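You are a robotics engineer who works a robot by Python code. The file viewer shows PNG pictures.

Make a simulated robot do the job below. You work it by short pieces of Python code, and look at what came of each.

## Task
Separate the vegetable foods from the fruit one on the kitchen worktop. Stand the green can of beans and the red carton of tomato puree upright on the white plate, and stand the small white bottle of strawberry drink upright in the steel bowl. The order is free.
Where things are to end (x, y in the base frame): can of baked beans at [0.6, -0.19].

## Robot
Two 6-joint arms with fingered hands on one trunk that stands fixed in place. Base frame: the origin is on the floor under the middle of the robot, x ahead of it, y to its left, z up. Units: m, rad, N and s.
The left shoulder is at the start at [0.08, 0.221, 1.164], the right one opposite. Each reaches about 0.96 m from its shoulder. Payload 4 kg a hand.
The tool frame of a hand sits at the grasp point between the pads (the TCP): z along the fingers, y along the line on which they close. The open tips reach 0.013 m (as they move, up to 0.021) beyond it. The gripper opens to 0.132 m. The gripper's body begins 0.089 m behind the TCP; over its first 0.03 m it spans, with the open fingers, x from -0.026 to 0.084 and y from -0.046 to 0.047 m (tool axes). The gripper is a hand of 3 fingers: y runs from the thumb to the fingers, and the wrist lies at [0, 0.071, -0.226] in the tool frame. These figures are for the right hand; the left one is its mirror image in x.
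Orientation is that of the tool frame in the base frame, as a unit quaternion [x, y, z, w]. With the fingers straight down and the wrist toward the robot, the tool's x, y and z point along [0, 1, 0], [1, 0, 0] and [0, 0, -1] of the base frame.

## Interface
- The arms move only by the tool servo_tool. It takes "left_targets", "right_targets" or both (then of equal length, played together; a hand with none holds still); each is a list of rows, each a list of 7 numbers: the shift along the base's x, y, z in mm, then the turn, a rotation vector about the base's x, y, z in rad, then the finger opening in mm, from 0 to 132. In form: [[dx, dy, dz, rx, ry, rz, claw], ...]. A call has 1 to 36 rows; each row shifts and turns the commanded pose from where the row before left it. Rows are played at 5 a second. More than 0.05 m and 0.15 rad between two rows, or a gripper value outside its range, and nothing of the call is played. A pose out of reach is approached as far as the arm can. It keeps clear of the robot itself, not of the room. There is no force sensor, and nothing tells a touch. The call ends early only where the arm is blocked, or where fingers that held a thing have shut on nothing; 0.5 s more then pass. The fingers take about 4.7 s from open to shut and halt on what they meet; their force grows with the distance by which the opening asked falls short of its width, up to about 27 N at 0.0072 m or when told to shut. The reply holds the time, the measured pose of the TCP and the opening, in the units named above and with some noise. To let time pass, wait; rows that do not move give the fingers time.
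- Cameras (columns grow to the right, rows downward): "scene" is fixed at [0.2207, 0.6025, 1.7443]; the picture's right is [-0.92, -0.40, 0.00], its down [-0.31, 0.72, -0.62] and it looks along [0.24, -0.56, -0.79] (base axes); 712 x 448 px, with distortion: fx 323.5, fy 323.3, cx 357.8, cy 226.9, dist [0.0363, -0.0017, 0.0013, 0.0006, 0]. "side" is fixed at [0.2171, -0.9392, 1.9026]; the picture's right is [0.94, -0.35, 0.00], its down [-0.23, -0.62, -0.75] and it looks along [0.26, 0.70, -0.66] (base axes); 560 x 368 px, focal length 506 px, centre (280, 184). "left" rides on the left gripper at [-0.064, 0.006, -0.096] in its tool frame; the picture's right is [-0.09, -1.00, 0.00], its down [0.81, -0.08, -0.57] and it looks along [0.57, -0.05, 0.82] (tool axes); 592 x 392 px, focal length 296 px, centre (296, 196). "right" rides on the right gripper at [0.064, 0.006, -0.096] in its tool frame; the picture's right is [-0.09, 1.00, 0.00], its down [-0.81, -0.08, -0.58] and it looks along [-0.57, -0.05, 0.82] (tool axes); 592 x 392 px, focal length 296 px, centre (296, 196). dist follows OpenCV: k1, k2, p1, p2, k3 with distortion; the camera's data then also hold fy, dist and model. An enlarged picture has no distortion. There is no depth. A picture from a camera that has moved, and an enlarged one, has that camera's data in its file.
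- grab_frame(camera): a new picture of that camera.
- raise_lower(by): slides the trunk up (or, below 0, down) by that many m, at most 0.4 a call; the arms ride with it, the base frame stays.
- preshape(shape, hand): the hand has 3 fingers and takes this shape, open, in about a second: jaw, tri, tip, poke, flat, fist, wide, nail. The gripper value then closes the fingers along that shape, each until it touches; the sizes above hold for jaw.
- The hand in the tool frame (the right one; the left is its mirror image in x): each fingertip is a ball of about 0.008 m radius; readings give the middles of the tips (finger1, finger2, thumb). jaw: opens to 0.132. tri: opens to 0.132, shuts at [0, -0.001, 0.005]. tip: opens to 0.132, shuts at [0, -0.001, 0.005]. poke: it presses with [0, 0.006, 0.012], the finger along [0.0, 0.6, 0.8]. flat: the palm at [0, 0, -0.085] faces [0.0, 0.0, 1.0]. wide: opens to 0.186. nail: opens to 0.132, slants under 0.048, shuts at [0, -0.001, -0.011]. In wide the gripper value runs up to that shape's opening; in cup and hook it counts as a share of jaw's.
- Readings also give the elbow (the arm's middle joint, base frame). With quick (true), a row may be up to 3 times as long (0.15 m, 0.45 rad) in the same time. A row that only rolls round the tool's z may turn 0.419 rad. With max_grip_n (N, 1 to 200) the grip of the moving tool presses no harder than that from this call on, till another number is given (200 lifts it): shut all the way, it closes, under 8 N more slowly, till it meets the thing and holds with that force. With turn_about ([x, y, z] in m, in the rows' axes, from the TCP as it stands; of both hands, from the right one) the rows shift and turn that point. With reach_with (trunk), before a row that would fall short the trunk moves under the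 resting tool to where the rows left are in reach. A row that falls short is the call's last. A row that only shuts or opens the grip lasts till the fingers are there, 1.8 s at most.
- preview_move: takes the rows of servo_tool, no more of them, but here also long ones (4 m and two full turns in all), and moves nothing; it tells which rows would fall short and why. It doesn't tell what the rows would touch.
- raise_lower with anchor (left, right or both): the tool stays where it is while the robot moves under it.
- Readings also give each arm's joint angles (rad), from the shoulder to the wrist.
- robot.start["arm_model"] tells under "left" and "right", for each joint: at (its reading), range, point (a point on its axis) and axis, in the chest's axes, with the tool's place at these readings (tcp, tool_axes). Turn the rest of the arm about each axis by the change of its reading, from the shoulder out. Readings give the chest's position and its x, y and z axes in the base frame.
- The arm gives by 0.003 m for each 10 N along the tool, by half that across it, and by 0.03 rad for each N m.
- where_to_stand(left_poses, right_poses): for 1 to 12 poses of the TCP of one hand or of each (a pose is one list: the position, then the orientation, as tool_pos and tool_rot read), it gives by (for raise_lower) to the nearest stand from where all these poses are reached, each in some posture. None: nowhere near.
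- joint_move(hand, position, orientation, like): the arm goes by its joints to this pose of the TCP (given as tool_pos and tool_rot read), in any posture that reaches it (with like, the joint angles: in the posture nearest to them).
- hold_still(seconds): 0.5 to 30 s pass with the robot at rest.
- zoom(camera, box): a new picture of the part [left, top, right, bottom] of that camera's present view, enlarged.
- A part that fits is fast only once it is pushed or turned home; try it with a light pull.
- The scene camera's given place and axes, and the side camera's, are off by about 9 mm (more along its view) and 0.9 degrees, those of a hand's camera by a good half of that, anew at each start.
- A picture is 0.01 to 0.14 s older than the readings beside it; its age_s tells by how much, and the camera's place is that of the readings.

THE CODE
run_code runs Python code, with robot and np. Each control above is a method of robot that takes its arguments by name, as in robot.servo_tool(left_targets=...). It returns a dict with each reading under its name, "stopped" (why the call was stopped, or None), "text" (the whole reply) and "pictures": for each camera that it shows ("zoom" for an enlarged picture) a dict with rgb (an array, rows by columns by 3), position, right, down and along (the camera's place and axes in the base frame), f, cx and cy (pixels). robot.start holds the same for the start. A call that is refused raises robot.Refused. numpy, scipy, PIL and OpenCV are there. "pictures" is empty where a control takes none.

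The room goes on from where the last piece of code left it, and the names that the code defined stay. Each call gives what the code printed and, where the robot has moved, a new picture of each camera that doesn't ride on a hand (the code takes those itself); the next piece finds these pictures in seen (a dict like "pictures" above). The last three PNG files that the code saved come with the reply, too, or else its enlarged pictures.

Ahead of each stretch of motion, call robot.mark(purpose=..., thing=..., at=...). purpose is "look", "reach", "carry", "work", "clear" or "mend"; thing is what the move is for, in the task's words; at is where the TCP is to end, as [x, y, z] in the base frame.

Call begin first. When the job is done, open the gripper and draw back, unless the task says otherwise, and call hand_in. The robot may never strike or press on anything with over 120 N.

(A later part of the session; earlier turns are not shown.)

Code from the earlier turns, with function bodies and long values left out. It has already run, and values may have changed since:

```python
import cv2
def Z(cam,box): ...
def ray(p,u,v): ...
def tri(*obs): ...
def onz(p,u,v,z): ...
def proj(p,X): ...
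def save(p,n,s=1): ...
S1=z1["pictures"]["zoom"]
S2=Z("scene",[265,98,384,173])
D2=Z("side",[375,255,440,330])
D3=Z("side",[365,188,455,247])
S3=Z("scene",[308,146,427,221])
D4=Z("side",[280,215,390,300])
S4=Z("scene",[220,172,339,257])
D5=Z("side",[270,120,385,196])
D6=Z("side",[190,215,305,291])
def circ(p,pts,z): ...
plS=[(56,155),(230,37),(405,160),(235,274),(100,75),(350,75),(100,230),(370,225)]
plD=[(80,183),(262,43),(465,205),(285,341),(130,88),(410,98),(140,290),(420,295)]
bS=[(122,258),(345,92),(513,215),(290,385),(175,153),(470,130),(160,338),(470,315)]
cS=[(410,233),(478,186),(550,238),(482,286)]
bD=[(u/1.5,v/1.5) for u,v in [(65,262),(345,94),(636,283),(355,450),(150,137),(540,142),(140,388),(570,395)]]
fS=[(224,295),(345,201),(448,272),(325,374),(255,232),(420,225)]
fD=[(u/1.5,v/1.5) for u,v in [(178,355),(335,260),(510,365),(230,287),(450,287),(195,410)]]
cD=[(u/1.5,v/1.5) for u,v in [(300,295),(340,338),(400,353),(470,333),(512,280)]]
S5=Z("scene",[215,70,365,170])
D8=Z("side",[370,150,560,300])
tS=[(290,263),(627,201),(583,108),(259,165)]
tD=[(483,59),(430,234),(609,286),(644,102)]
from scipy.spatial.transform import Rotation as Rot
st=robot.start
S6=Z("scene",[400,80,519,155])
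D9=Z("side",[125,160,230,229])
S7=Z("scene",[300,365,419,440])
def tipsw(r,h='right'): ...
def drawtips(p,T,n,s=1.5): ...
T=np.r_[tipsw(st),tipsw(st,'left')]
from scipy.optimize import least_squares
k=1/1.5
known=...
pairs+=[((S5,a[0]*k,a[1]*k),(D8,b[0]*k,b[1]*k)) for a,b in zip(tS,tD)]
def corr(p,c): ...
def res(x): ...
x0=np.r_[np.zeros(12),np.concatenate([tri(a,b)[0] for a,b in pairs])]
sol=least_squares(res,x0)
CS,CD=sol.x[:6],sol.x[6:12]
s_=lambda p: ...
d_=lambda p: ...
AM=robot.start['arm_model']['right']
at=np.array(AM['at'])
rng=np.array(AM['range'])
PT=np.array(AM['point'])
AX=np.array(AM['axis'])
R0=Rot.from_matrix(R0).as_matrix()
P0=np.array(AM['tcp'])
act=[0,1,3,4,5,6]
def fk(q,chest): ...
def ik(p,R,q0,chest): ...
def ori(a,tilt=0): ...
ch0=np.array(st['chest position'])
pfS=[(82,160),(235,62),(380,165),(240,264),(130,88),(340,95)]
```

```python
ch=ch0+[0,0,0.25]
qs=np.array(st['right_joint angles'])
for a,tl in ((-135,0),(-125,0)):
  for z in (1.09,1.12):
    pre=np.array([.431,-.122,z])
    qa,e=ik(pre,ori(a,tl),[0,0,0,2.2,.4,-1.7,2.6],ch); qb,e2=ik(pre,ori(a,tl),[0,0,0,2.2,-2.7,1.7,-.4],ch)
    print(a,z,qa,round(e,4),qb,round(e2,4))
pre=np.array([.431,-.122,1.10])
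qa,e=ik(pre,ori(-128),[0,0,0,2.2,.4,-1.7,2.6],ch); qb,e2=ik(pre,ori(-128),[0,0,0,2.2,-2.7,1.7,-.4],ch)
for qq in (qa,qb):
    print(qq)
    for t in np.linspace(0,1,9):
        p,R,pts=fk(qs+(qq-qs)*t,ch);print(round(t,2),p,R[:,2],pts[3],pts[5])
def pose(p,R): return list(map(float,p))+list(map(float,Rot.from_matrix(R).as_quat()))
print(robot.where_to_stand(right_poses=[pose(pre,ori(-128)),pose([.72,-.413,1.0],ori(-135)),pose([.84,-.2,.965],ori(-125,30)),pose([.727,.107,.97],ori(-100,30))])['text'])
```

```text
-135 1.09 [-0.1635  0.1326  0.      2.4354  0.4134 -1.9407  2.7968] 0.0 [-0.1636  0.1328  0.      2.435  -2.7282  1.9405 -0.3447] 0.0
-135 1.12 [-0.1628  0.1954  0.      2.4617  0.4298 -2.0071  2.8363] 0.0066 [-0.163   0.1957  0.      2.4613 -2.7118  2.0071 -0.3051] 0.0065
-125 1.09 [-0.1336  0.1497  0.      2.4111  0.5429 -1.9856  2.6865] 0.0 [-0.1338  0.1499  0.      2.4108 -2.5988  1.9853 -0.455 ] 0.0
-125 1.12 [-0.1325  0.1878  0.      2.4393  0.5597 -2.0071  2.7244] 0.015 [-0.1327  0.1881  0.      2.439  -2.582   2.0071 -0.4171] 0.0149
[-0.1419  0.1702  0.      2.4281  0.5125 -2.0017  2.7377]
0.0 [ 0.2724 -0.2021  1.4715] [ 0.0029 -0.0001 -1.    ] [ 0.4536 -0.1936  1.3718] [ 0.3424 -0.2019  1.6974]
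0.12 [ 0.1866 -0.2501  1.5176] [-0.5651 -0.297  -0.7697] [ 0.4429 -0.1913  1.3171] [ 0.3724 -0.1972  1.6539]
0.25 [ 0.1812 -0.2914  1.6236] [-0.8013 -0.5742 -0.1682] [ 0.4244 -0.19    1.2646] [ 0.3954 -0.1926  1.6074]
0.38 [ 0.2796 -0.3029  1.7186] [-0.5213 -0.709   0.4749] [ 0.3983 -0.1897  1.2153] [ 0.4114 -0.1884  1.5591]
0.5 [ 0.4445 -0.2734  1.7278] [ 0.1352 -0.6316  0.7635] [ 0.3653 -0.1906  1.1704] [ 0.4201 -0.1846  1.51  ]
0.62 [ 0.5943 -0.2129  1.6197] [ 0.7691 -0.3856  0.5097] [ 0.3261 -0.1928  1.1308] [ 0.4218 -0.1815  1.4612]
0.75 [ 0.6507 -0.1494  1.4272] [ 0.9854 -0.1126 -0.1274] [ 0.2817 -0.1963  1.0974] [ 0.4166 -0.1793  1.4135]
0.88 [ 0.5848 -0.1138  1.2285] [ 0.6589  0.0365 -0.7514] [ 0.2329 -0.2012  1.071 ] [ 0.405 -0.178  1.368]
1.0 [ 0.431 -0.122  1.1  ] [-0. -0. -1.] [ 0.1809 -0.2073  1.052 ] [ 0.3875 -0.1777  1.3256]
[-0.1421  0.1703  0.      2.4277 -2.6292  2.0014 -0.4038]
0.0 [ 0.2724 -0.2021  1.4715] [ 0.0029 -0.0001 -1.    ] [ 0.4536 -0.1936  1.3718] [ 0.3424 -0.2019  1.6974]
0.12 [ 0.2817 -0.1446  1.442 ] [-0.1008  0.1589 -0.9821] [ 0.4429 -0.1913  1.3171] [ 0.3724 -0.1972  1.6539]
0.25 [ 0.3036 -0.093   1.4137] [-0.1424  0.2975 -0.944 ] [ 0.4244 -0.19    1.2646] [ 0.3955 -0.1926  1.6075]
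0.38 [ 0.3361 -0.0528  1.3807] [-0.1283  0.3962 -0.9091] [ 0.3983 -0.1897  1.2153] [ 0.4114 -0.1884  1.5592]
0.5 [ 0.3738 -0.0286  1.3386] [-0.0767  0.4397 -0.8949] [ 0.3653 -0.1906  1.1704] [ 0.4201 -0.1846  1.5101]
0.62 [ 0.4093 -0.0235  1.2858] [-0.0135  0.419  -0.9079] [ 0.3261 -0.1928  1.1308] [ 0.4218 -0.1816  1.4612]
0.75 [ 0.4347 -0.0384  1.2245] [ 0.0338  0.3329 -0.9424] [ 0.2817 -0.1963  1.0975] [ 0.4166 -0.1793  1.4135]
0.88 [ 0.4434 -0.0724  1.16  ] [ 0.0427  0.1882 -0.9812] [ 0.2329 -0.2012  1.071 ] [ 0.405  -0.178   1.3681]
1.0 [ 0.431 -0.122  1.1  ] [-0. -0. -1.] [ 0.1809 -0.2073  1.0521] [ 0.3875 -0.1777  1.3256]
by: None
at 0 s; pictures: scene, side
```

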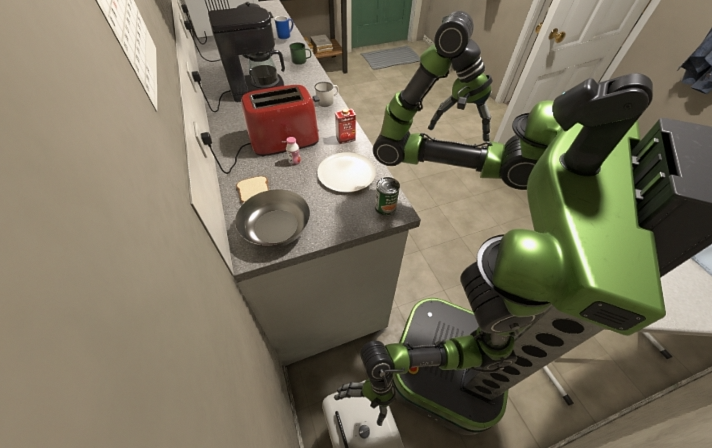

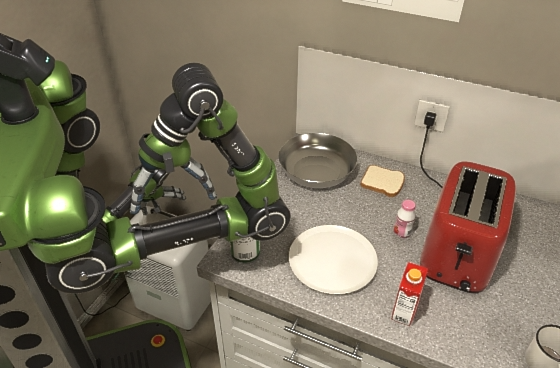

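```python
L={'pre':pose([.431,-.122,1.08],ori(-130)),'can':pose([.431,-.122,.985],ori(-130)),'plate':pose([.6,-.19,.99],ori(-130)),'carton':pose([.72,-.413,1.0],ori(-135)),'cartonup':pose([.72,-.413,1.09],ori(-135)),'bottle':pose([.84,-.2,.965],ori(-120,30)),'bowl':pose([.727,.107,.97],ori(-90,30))}
for n,p in L.items(): print(n,robot.where_to_stand(right_poses=[p])['text'])
print(robot.where_to_stand(right_poses=list(L.values()))['text'])
ch=ch0+[0,0,0.30]
for n,p in L.items():
    q,e=ik(np.array(p[:3]),Rot.from_quat(p[3:]).as_matrix(),[0,0.3,0,1.5,-2.6,1.5,-.6],ch);print(n,q,round(e,4),fk(q,ch)[2][3])
```

```text
pre by: 0.3
can by: 0.2
plate by: 0.1
carton by: 0.0
cartonup by: 0.1
bottle by: 0.0
bowl by: 0.0
by: None
pre [-0.1479  0.0045  0.      2.3508 -2.6912  1.7745 -0.4984] 0.0 [ 0.1202 -0.2158  1.0902]
can [-0.148  -0.137   0.      2.1795 -2.6998  1.4918 -0.6331] 0.0 [ 0.0675 -0.2236  1.0883]
plate [ 0.0476  0.2926  0.      1.6766 -2.6038  1.5108 -0.8244] 0.0 [ 0.2253 -0.2285  1.1172]
carton [ 0.3887  0.7887  0.      0.8831 -2.497   1.4015 -1.1965] 0.0 [ 0.3516 -0.3326  1.2282]
cartonup [ 0.3886  0.8258  0.      1.0774 -2.5076  1.5874 -1.0582] 0.0 [ 0.3596 -0.3358  1.2392]
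bottle [-0.0268  0.7691  0.      0.7284 -2.627   0.7837 -1.4475] 0.0 [ 0.3687 -0.2139  1.2225]
bowl [-0.4503  0.6203  0.      1.0095 -2.6091  0.9481 -1.4747] 0.0 [ 0.3048 -0.1133  1.1824]
at 0 s; pictures: scene, side
```

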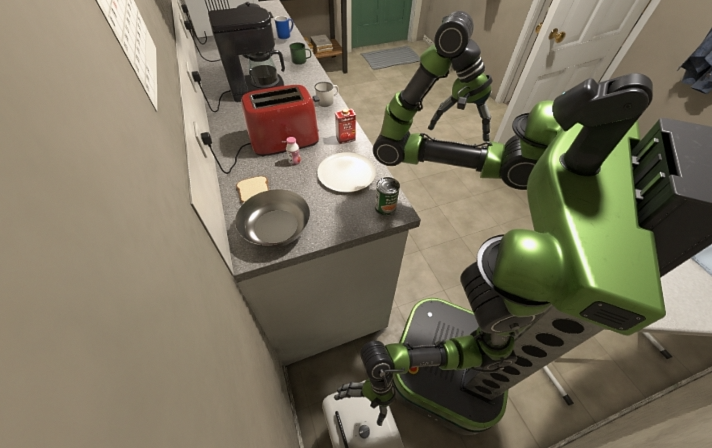

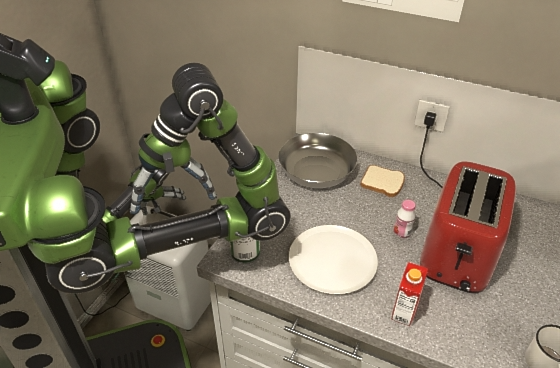

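```python
robot.mark(purpose="reach",thing="green can of beans",at=[0.431,-0.122,0.985])
r=robot.raise_lower(by=0.28);print(r['text'])
def cur(r): return np.array(r['right_tool_pos']),Rot.from_quat(r['right_tool_rot']).as_matrix()
def mkrows(p0,R0_,poses):
    rows=[]
    for p,R,w in poses:
        rows.append([*map(float,(p-p0)*1000),*map(float,Rot.from_matrix(R@R0_.T).as_rotvec()),float(w)]);p0,R0_=p,R
    return rows
ch=np.array(r['chest position']);qs=np.array(r['right_joint angles'])
pre=np.array([.431,-.122,1.075]);Rc=ori(-130)
qb,e=ik(pre,Rc,[0,0,0,2.2,-2.7,1.7,-.4],ch);print(qb,e)
N=22
v=np.minimum(1,np.minimum(np.arange(1,N+1)/3,np.arange(N,0,-1)/3));ts=np.cumsum(v)/v.sum()
poses=[(*fk(qs+(qb-qs)*t,ch)[:2],132-27*t) for t in ts]
rows=mkrows(*cur(r),poses)
A=np.array(rows);print(np.linalg.norm(A[:,:3],axis=1).max(),np.linalg.norm(A[:,3:6],axis=1).max())
print(robot.preview_move(right_targets=rows)['text'])
```

```text
time_s: 4.0
left_tool_pos: [0.2825, 0.4282, 0.9125]
left_tool_rot: [0.685, 0.685, 0.246, -0.003]
left_width: 0.1321
left_shape: jaw
left_fingertips: [[-0.0114, 0.0738, 0.0044], [0.0115, 0.0743, 0.005], [-0.0002, -0.0754, 0.0045]]
left_joint angles: [0.579, -0.401, 0.0, 2.232, -0.494, -1.929, -0.607]
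left_elbow: [-0.0133, 0.1588, 1.0845]
right_tool_pos: [0.2748, -0.1999, 1.4986]
right_tool_rot: [0.707, 0.707, 0.0, 0.0]
right_width: 0.132
right_shape: jaw
right_fingertips: [[0.012, 0.0739, 0.0045], [-0.0122, 0.0736, 0.0052], [0.0001, -0.0755, 0.0033]]
right_joint angles: [-0.077, 1.353, 0.0, 2.227, -0.054, 2.005, 0.035]
right_elbow: [0.453, -0.1911, 1.3998]
trunk travel left (down, up): [-0.697, 0.143]
chest position: [0.0025, 0.0005, 1.4439]
chest axes: [[1.0, 0.0, -0.0019], [0.0, 1.0, -0.0002], [0.0019, 0.0002, 1.0]]
[-0.1445  0.0363  0.      2.374  -2.6836  1.8249 -0.4758] 1.2165526830884735e-09
37.70354950030536 0.13541226315328567
every row is in reach
right fingertips at the last pose, as now bent (base frame): [[0.391, -0.188, 1.072], [0.373, -0.172, 1.072], [0.478, -0.066, 1.073]]
at 4 s; pictures: scene, side
```

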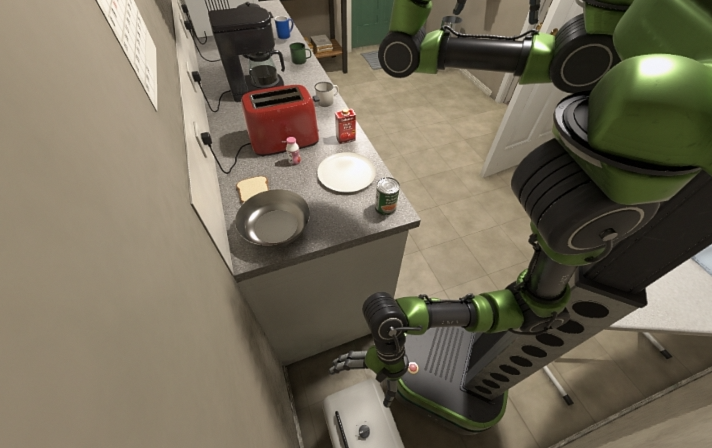

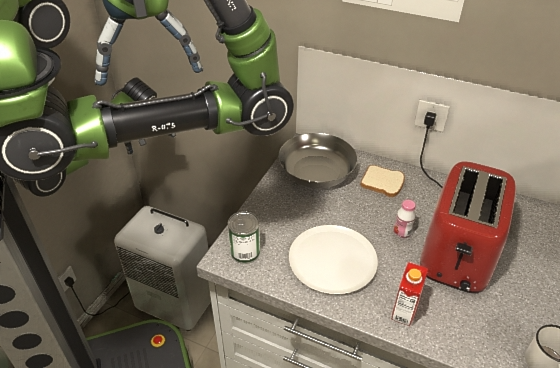

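```python
D10=Z("side",[200,205,294,267])
r=robot.servo_tool(right_targets=rows)
def show(r):
    p,R=cur(r);print('stopped',r['stopped'],'t',r['time_s'],'p',p,'z',R[:,2],'a',round(np.degrees(np.arctan2(R[1,1],R[0,1])),2),'w',r['right_width'],'q',r['right_joint angles'],'elbow',r['right_elbow'],'chest',r['chest position'],'tips',r['right_fingertips'])
show(r)
H1=robot.grab_frame(camera="right")['pictures']['right']
def ring(c,rad,z,n=48):
    t=np.linspace(0,2*np.pi,n);return np.c_[c[0]+rad*np.cos(t),c[1]+rad*np.sin(t),np.full(n,z)]
def overlay(p,curves,n,s=1.5):
    im=cv2.resize(p['rgb'],None,fx=s,fy=s,interpolation=cv2.INTER_CUBIC)
    for c in curves:
        c=np.array(c);ok=(c-p['position'])@p['along']>0.02
        if ok.sum()<2: continue
        uv=proj(p,c[ok])*s;cv2.polylines(im,[np.round(uv).astype(np.int32)],False,(0,255,255),1)
    save(im,n)
overlay(H1,[ring((.431,-.122),.0375,1.019),ring((.431,-.122),.0375,.911)],'a.png')
overlay(d_(D10),[ring((.431,-.122),.0375,1.019),ring((.431,-.122),.0375,.911)],'b.png')
drawtips(H1,tipsw(r),'c.png')
```

```text
stopped None t 9.8 p [ 0.4282 -0.1225  1.0751] z [ 0. -0. -1.] a -130.24 w 0.1066 q [-0.147, 0.033, 0.0, 2.386, -2.686, 1.827, -0.473] elbow [0.1307, -0.2135, 1.0688] chest [0.002, 0.0008, 1.4436] tips [[0.0127, 0.0608, 0.0048], [-0.0122, 0.0599, 0.0044], [0.0002, -0.0615, 0.0043]]
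c.png [681.2114 211.8828]
c.png [659.3764 294.5821]
c.png [222.0241 290.9518]
at 10 s; pictures: scene, side, a.png, b.png, c.png
```

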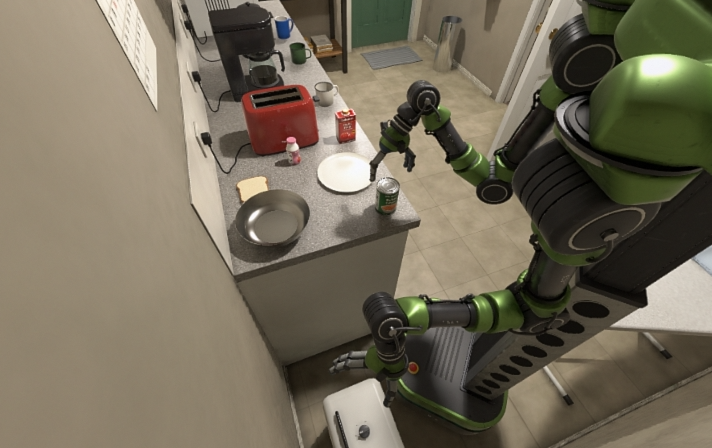

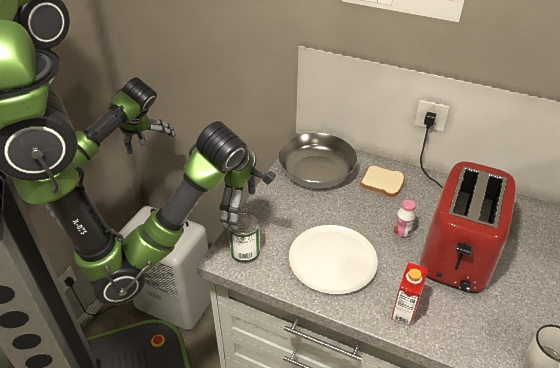

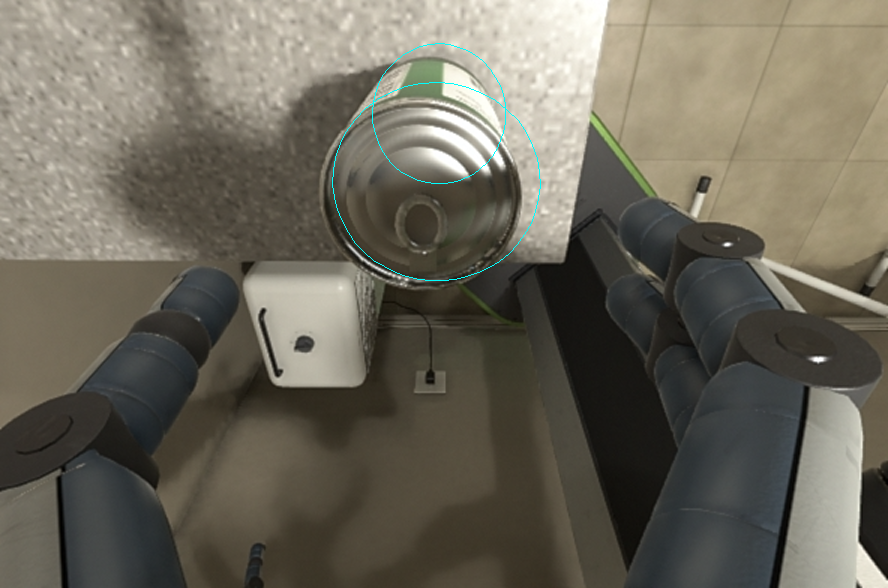

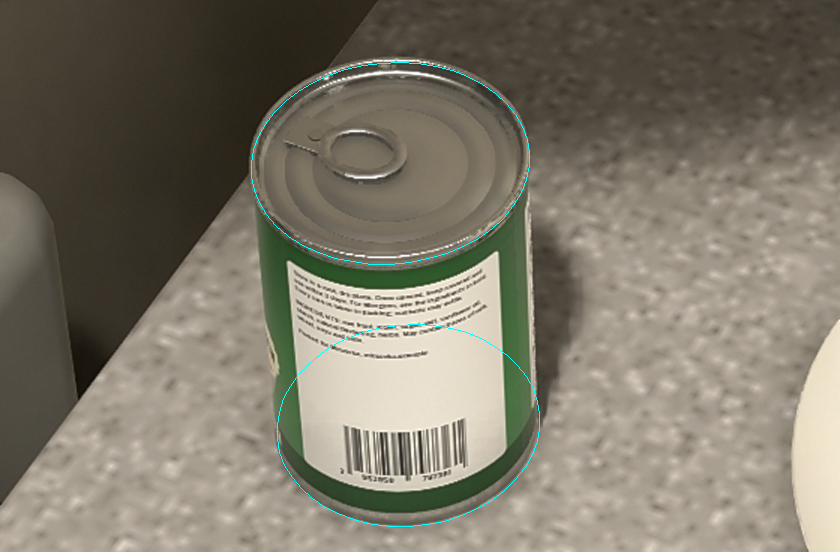

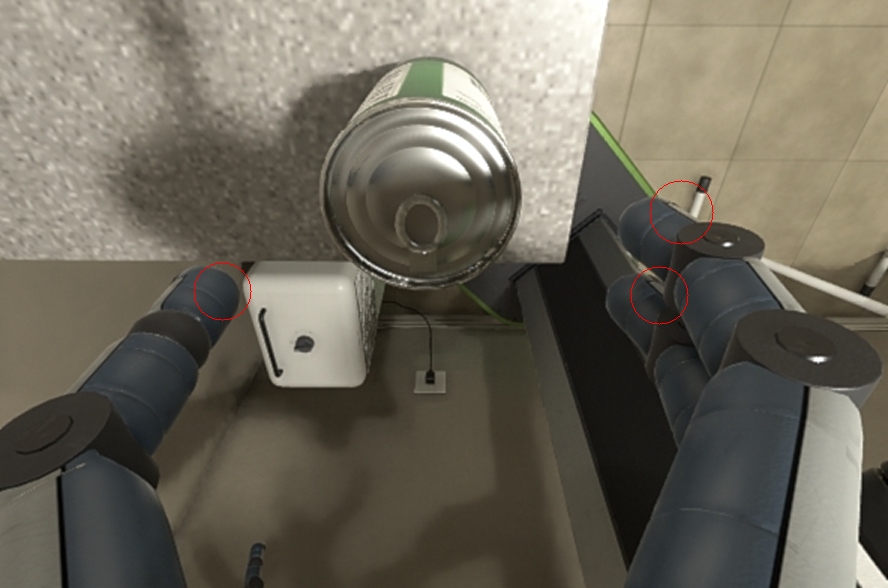

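```python
r1=r
def hcorr(p,c):
    B=np.c_[p['right'],p['down'],p['along']]
    return corr(p,np.r_[B@c[:3],B@c[3:6]])
Tw=tipsw(r1)
tipuv=[(650,229),(634,302),(210,296)]
cantop=[(320,190),(420,97),(521,195),(422,290),(348,126),(492,127),(352,263),(493,262)]
canbot=[(425,57),(385,72),(465,71)]
def resh(x,free):
    p=hcorr(H1,x[:6]);rr=[]
    for X,uv in zip(Tw,tipuv): rr+=list((proj(p,X)*1.5-uv)/2.5)
    c=np.array([.431,-.122])+x[6:8]
    for uv in cantop: rr.append((np.linalg.norm(onz(p,uv[0]*k,uv[1]*k,1.019+x[8])[:2]-c)-.038)/0.0007)
    for uv in canbot: rr.append((np.linalg.norm(onz(p,uv[0]*k,uv[1]*k,.911+x[8])[:2]-c)-.038)/0.001)
    rr+=list((proj(p,np.array([.3042,-.1226,.911])+x[6:9])*1.5-[565,262])/3)
    rr+=list((proj(p,tipsw(r1,'left')[0])*1.5-[257,549])/5)
    rr+=list(x[:3]/0.004)+list(x[3:6]/0.007)+list(x[6:9]/free)
    return np.array(rr)
sh=least_squares(resh,np.zeros(9),args=(0.004,));print(sh.x,sh.cost,sh.fun);CH=sh.x[:6]
h_=lambda p:hcorr(p,CH)
```

```text
[ 0.0118 -0.0031 -0.0052 -0.0013 -0.0466  0.0184  0.0009  0.0019 -0.0006] 201.27628469890902 [ -0.4698  -2.8733   0.2808  -0.2343   2.8902   3.7223  -0.7915   1.3606
   0.4114   0.3774  -0.3455   1.6369   0.2679  -0.2187  -0.632    1.2022
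  -2.5776   2.43    -1.2585 -16.8228  -2.1233   2.9424  -0.7708  -1.2909
  -0.1916  -6.6609   2.6271   0.2262   0.4813  -0.1535]
at 10 s; pictures: none, as the robot has not moved
```

```python
def resh2(x):
    rr=resh(x,0.004); return np.delete(rr,[19,20])
sh=least_squares(resh2,np.zeros(9));print(sh.x,sh.cost,sh.fun);CH=sh.x[:6]
print(proj(h_(H1),tipsw(r1,'left'))*1.5)
drawtips(h_(H1),tipsw(r),'c.png')
S8=Z("scene",[330,130,449,215]);D11=Z("side",[195,180,305,265])
drawtips(s_(S8),tipsw(r),'a.png');drawtips(d_(D11),tipsw(r),'b.png')
```

```text
[ 0.0052 -0.0017 -0.0045  0.0059  0.0021 -0.0043 -0.0005  0.0013 -0.0008] 6.432243678364633 [ 0.347  -1.5349 -0.4469  0.6812  0.2675  0.9794 -0.454   0.7438 -0.4251
  0.3403 -0.1921  0.5024  0.2242 -0.3545 -0.3469  0.1293 -1.0708 -1.1496
  0.3279  1.2965 -0.4159 -1.1298  0.8381  0.2935 -0.6133 -0.1351  0.3239
 -0.204 ]
[[140.9161 542.8027]
 [129.3037 557.0591]
 [258.3881 550.0705]]
c.png [650.8675 225.1628]
c.png [632.8829 303.703 ]
c.png [210.6686 298.4484]
a.png [657.9306 278.7967]
a.png [688.7567 316.7314]
a.png [400.1469 386.9435]
b.png [329.3207 308.5551]
b.png [264.387  288.0951]
b.png [430.3717  73.1734]
at 10 s; pictures: c.png, a.png, b.png
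```

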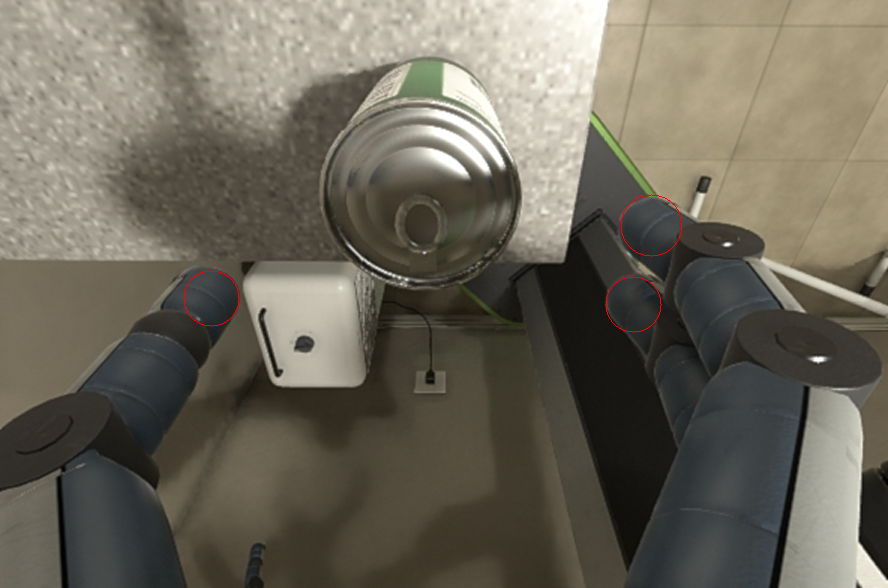

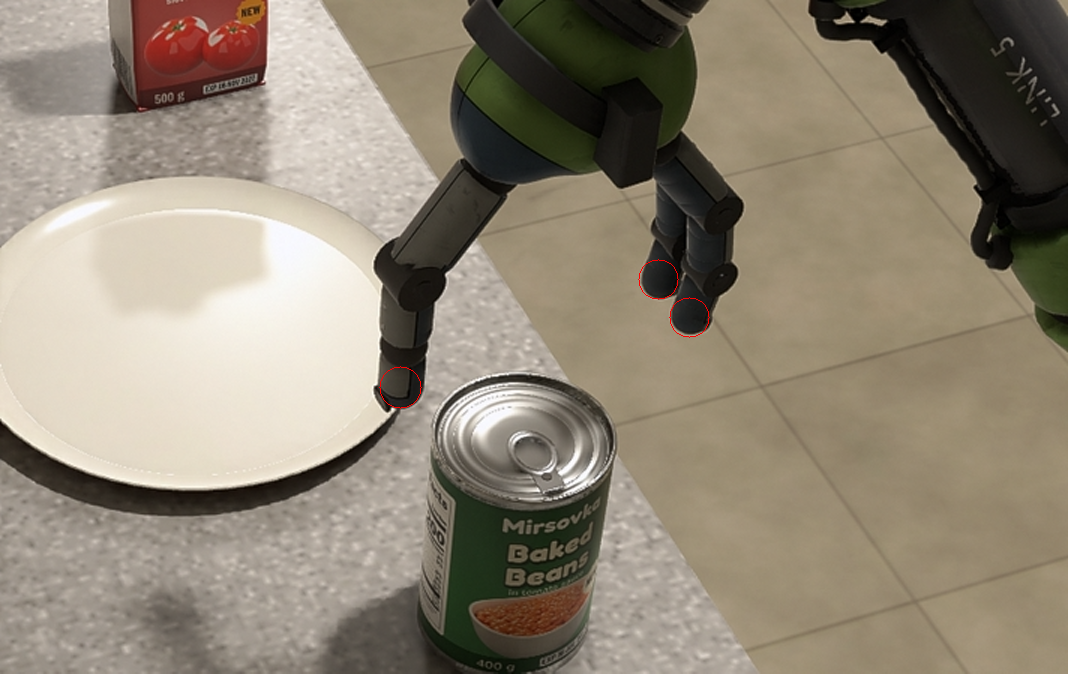

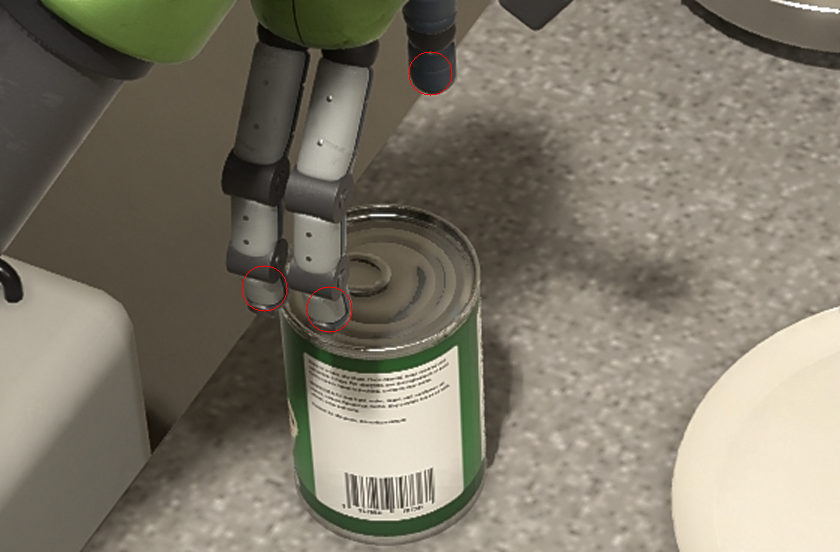

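```python
from scipy.spatial.transform import Slerp
from scipy.interpolate import PchipInterpolator
def line(p0,Ra,p1,Rb,n,w0,w1=None):
    w1=w0 if w1 is None else w1
    sl=Slerp([0,1],Rot.from_matrix([Ra,Rb]));out=[]
    for i in range(1,n+1):
        t=i/n;t=t*t*(3-2*t)
        out.append((p0+(np.array(p1)-p0)*t,sl(t).as_matrix(),w0+(w1-w0)*i/n))
    return out
p,R=cur(r)
g=np.array([.4307,-.1212,.993])
rows=mkrows(p,R,line(p,R,g,Rc,6,105,98))+[[0,0,0,0,0,0,60]]
r=robot.servo_tool(right_targets=rows);show(r);rg=r
H2=robot.grab_frame(camera="right")['pictures']['right']
overlay(h_(H2),[ring((.431,-.1215),.0375,1.019)],'a.png')
save(Z("scene",[330,150,449,225]),'b.png')
```

```text
stopped None t 12.8 p [ 0.4322 -0.1212  0.9944] z [-0.0026 -0.0012 -1.    ] a -129.62 w 0.0663 q [-0.145, -0.096, 0.0, 2.238, -2.697, 1.585, -0.6] elbow [0.082, -0.221, 1.0668] chest [0.0021, 0.0009, 1.4436] tips [[0.0125, 0.0421, 0.0048], [-0.0122, 0.0425, 0.0046], [0.0003, -0.0408, 0.0038]]
at 13 s; pictures: scene, side, a.png, b.png
```

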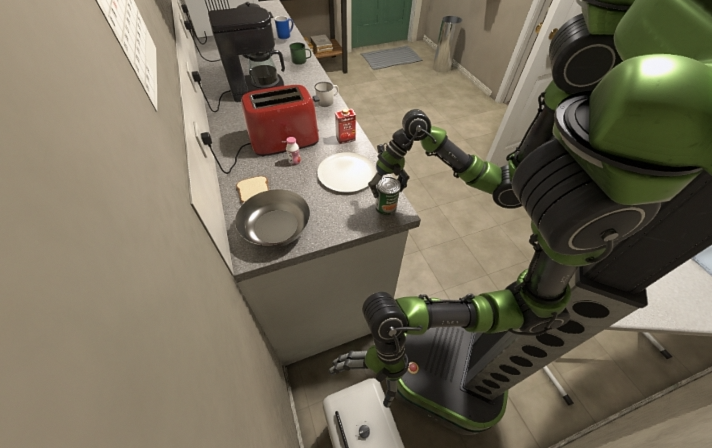

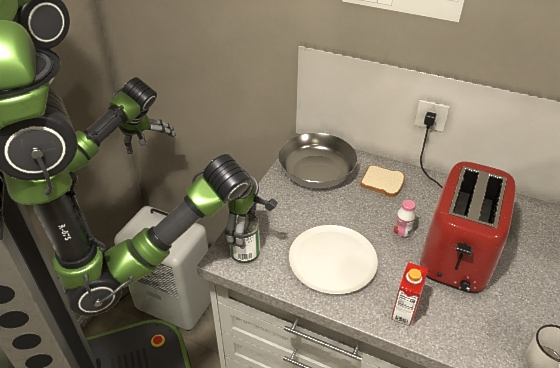

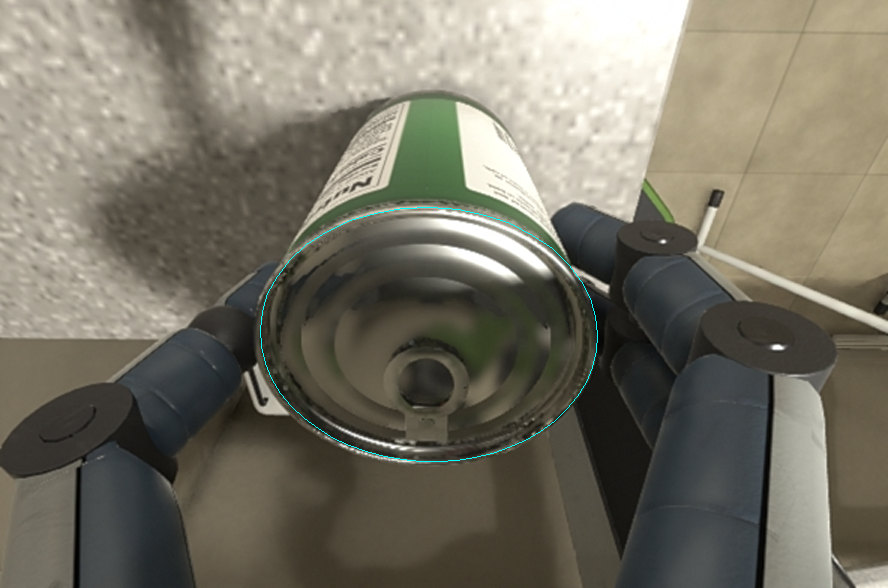

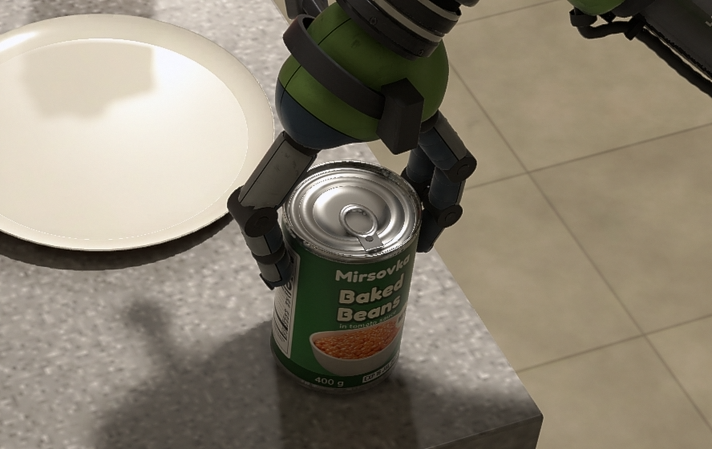

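```python
def path(pts,rad=0.03,vmax=0.03,v0=0.006,v1=0.003,acc=0.008):
    pts=[np.array(x,float) for x in pts];D=[pts[0]]
    for i in range(1,len(pts)-1):
        a,b,c=pts[i-1],pts[i],pts[i+1]
        la,lc=np.linalg.norm(a-b),np.linalg.norm(c-b)
        ra=min(rad,la*(0.75 if i==1 else 0.5));rc=min(rad,lc*(0.75 if i==len(pts)-2 else 0.5))
        A=b+(a-b)/la*ra;C=b+(c-b)/lc*rc
        D+=[(1-t)**2*A+2*t*(1-t)*b+t*t*C for t in np.linspace(0,1,20)]
    D.append(pts[-1]);D=np.array(D);S=np.r_[0,np.cumsum(np.linalg.norm(np.diff(D,axis=0),axis=1))]
    n=2
    while True:
        v=np.minimum(vmax,np.minimum(v0+acc*np.arange(n),v1+acc*0.7*np.arange(n)[::-1]))
        if v.sum()>=S[-1]: break
        n+=1
    s=np.cumsum(v)/v.sum()
    return np.stack([np.interp(s*S[-1],S,D[:,j]) for j in range(3)],1),s
p,R=cur(rg)
e=p+[.169,-.0687,.0055]
P,s=path([p,p+[0,0,.05],e+[0,0,.045],e],rad=.035,vmax=.026)
rows=mkrows(p,R,[(x,R,56) for x in P]);print(len(rows),robot.preview_move(right_targets=rows)['text'])
robot.mark(purpose="carry",thing="green can of beans",at=[float(x) for x in e])
r=robot.servo_tool(right_targets=rows);show(r)
H3=robot.grab_frame(camera="right")['pictures']['right']
cv_=[ring((.6,-.19),.038,1.0245),ring((.6,-.19),.038,.9165),ring((.628,-.223),.109,.924)]
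overlay(h_(H3),cv_,'a.png')
overlay(s_(Z("scene",[295,125,414,200])),cv_,'b.png')
overlay(d_(Z("side",[270,205,400,300])),cv_,'c.png')
```

```text
14 every row is in reach
right fingertips at the last pose, as now bent (base frame): [[0.584, -0.231, 0.995], [0.565, -0.216, 0.995], [0.628, -0.159, 0.996]]
stopped None t 16.0 p [ 0.6006 -0.1924  0.9994] z [-0.0019  0.0007 -1.    ] a -129.62 w 0.0659 q [0.054, 0.321, 0.0, 1.74, -2.599, 1.593, -0.789] elbow [0.2329, -0.2297, 1.1024] chest [0.003, -0.0014, 1.4436] tips [[0.0125, 0.0421, 0.0048], [-0.0122, 0.0425, 0.0046], [0.0003, -0.0408, 0.0038]]
at 16 s; pictures: scene, side, a.png, b.png, c.png
```

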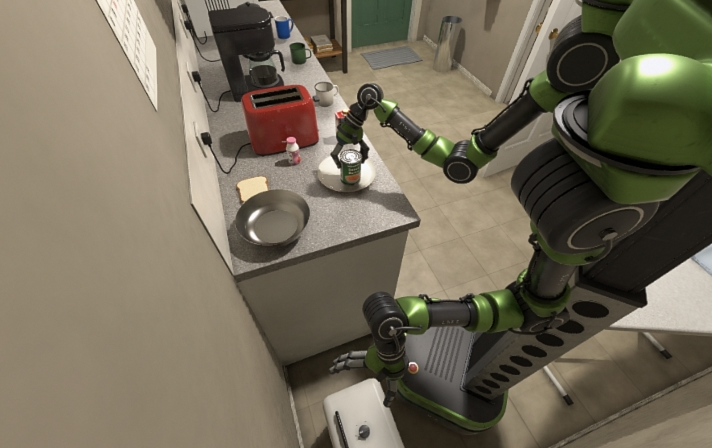

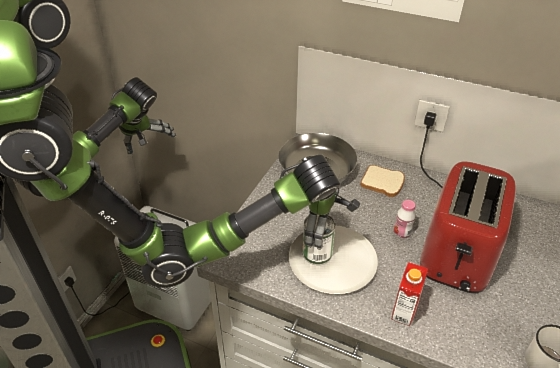

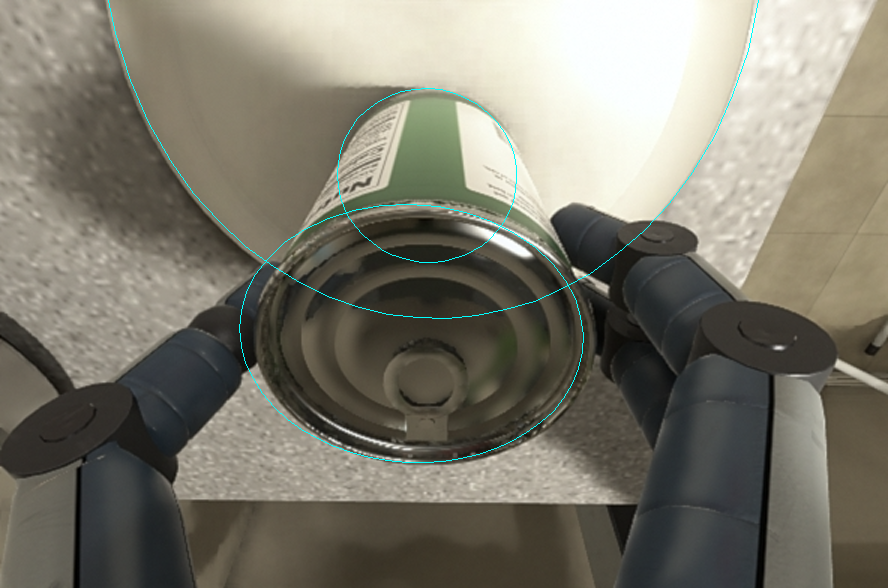

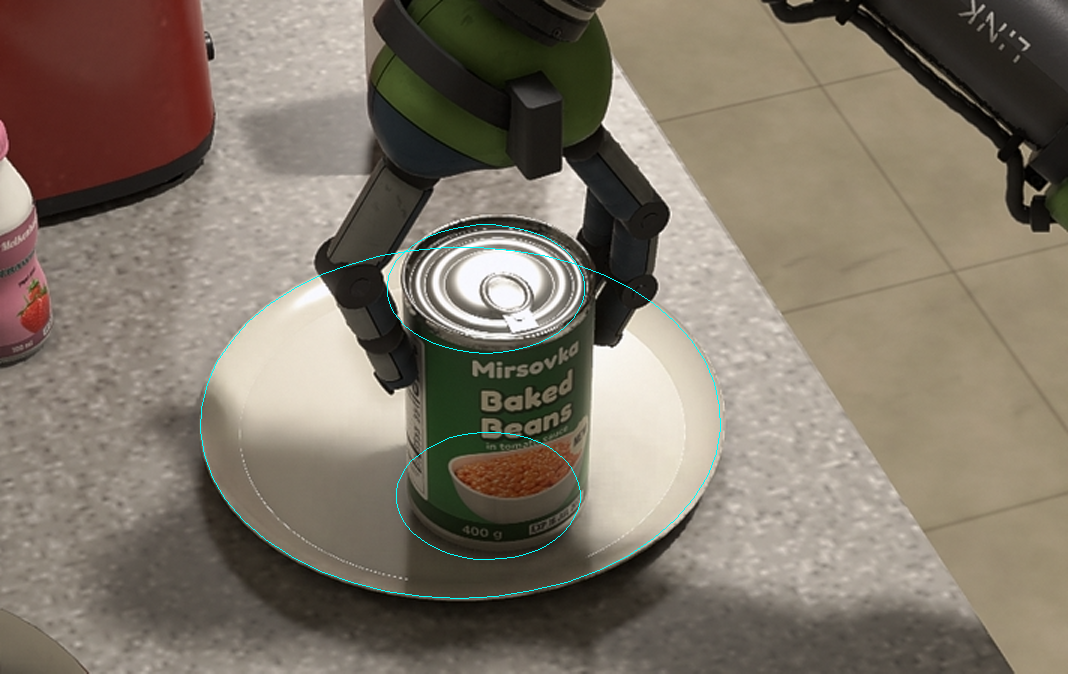

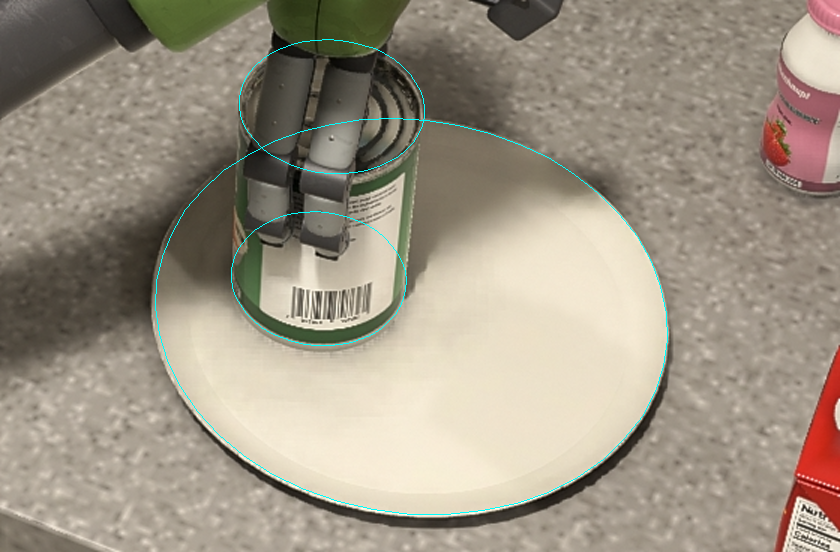

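```python
p,R=cur(r)
robot.mark(purpose="clear",thing="green can of beans",at=[.6,-.191,.998])
r=robot.servo_tool(right_targets=[[0,0,-1.5,0,0,0,56],[0,0,0,0,0,0,96]]);show(r)
p,R=cur(r)
Rk=ori(-134.7);e=np.array([.7205,-.4133,1.085])
P,s=path([p,[p[0],p[1],1.09],e],rad=.045,vmax=.035,v0=.012,v1=.008,acc=.012)
sl=Slerp([0,1],Rot.from_matrix([R,Rk]))
rows=mkrows(p,R,[(x,sl(min(t,1)).as_matrix(),102) for x,t in zip(P,s)]);print(len(rows),robot.preview_move(right_targets=rows)['text'])
robot.mark(purpose="reach",thing="red carton of tomato puree",at=[.7205,-.4133,1.005])
r=robot.servo_tool(right_targets=rows);show(r)
def box(c,ang,z,l=.0735,w=.043):
    a=np.radians(ang);e1=np.array([np.cos(a),np.sin(a),0]);e2=np.array([-np.sin(a),np.cos(a),0]);c=np.array([c[0],c[1],z])
    return np.array([c+i*e1*l/2+j*e2*w/2 for i,j in [(1,1),(1,-1),(-1,-1),(-1,1),(1,1)]])
H4=robot.grab_frame(camera="right")['pictures']['right']
cv_=[box((.7205,-.4133),45.3,1.032),box((.7205,-.4133),45.3,.911),ring((.6,-.19),.038,1.0245),ring((.628,-.223),.109,.924)]
overlay(h_(H4),cv_,'a.png')
drawtips(s_(Z("scene",[290,80,409,155])),tipsw(r),'b.png');drawtips(d_(Z("side",[360,220,490,330])),tipsw(r),'c.png')
```

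```text
stopped None t 17.3 p [ 0.5998 -0.1927  0.9984] z [-0.0019  0.0007 -1.    ] a -129.62 w 0.0948 q [0.054, 0.319, 0.0, 1.735, -2.599, 1.588, -0.792] elbow [0.2335, -0.2285, 1.101] chest [0.0028, 0.0008, 1.4436] tips [[0.0125, 0.056, 0.0049], [-0.0123, 0.0568, 0.0051], [0.0005, -0.0572, 0.0037]]
12 every row is in reach
right fingertips at the last pose, as now bent (base frame): [[0.691, -0.46, 1.08], [0.674, -0.443, 1.079], [0.762, -0.371, 1.081]]
stopped None t 20.9 p [ 0.7235 -0.4143  1.085 ] z [ 0.0018 -0.0008 -1.    ] a -134.67 w 0.1035 q [0.391, 0.843, 0.0, 1.103, -2.503, 1.621, -1.04] elbow [0.3642, -0.3363, 1.2245] chest [0.0033, -0.0009, 1.4434] tips [[0.0122, 0.0578, 0.0049], [-0.0116, 0.0587, 0.0064], [-0.0003, -0.0599, 0.0037]]
b.png [604.8547 154.2552]
b.png [627.0638 185.2191]
b.png [353.3474 218.1227]
c.png [391.3608 330.667 ]
c.png [330.5671 314.5663]
c.png [424.7034 113.9814]
at 21 s; pictures: scene, side, a.png, b.png, c.png
```

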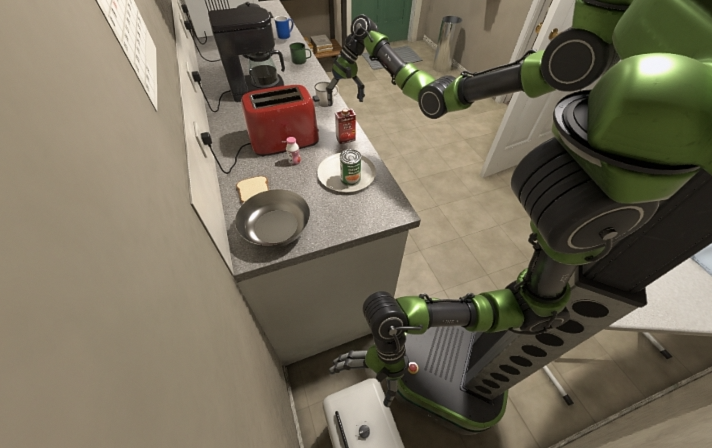

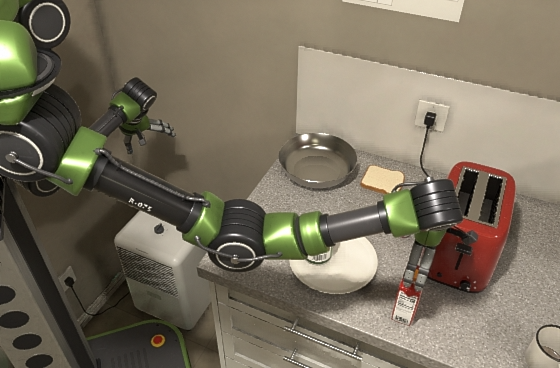

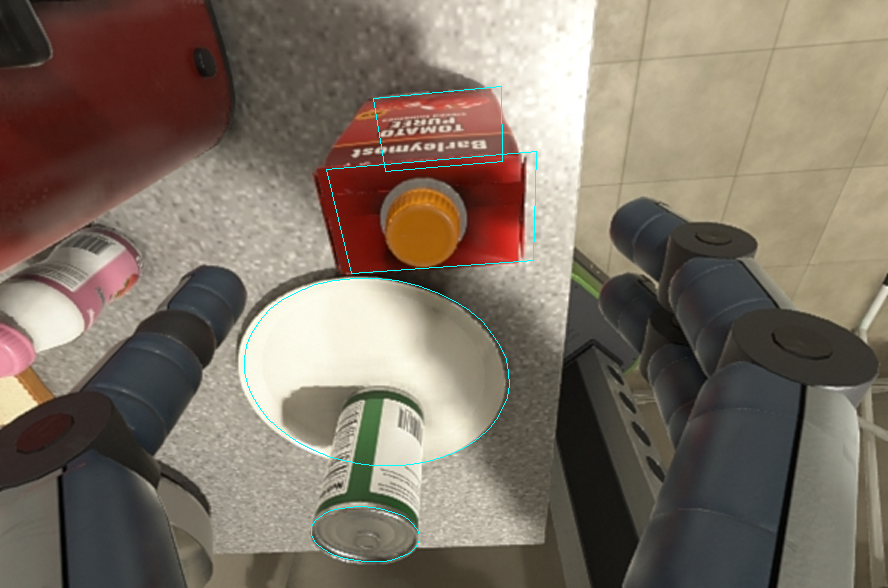

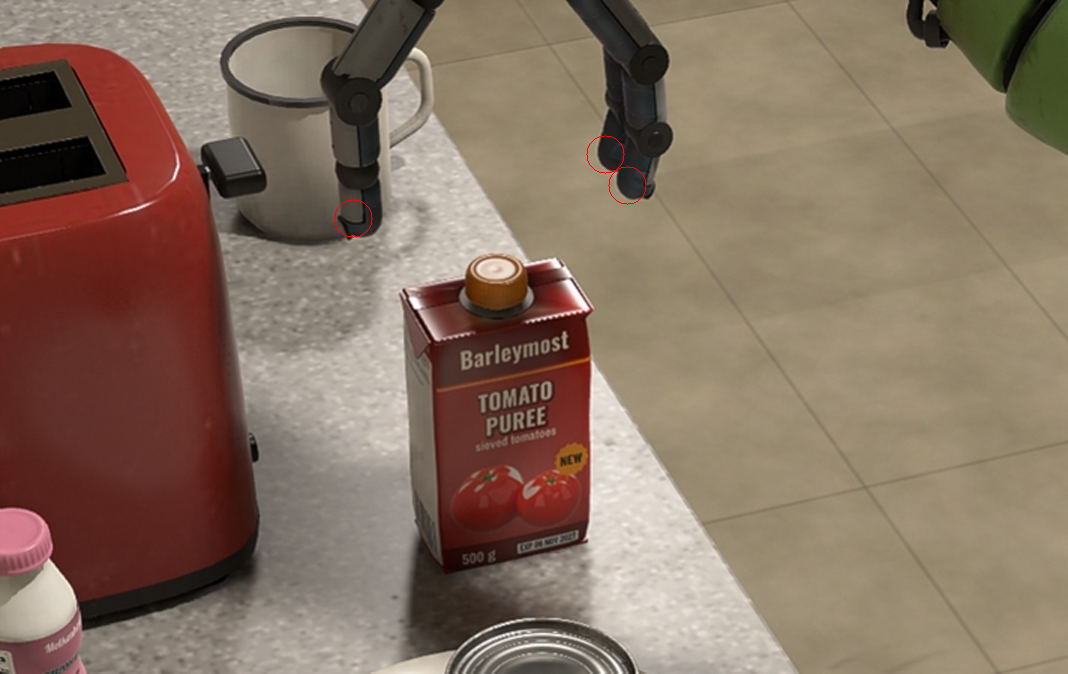

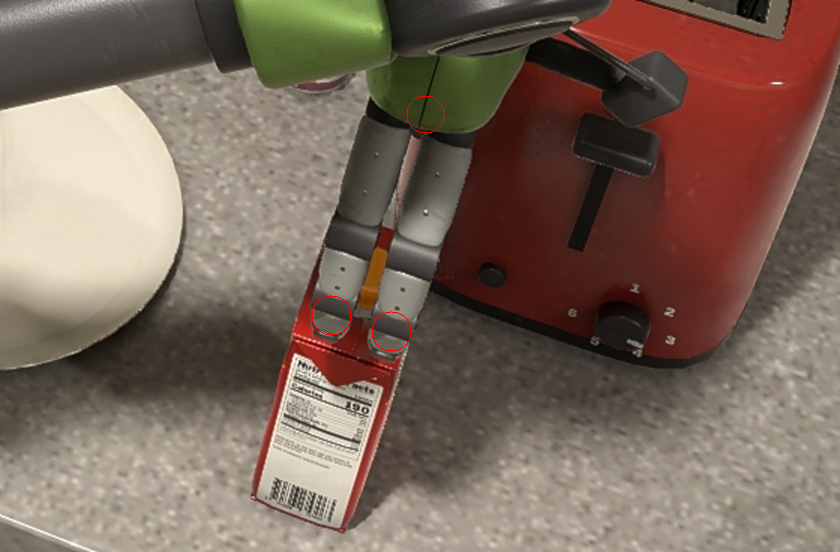

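```python
C=np.array([onz(h_(H4),u*k,v*k,1.032) for u,v in [(315,170),(528,152),(524,261),(341,274)]]);print(C,C.mean(0))
p,R=cur(r)
g=np.r_[C.mean(0)[:2],1.005]
assert np.linalg.norm(g[:2]-[.7205,-.4133])<0.007
rows=mkrows(p,R,line(p,R,g,Rk,6,102,96))+[[0,0,0,0,0,0,58]]
r=robot.servo_tool(right_targets=rows);show(r);rg=r
H5=robot.grab_frame(camera="right")['pictures']['right']
overlay(h_(H5),[box(g,45.3,1.032),box(g,45.3,.911)],'a.png')
save(Z("scene",[290,80,409,155]),'b.png');save(Z("side",[360,230,490,330]),'c.png')
```

```text
[[ 0.7643 -0.3997  1.032 ]
 [ 0.7119 -0.4525  1.032 ]
 [ 0.6816 -0.4215  1.032 ]
 [ 0.7338 -0.369   1.032 ]] [ 0.7229 -0.4107  1.032 ]
stopped None t 24.1 p [ 0.7188 -0.4068  1.0037] z [-0.0045 -0.0003 -1.    ] a -134.77 w 0.0668 q [0.38, 0.778, 0.0, 0.984, -2.505, 1.471, -1.14] elbow [0.3501, -0.3276, 1.2072] chest [0.0035, -0.0008, 1.4434] tips [[0.0122, 0.0425, 0.0055], [-0.0118, 0.0436, 0.0043], [-0.0007, -0.0411, 0.0042]]
at 24 s; pictures: scene, side, a.png, b.png, c.png
```

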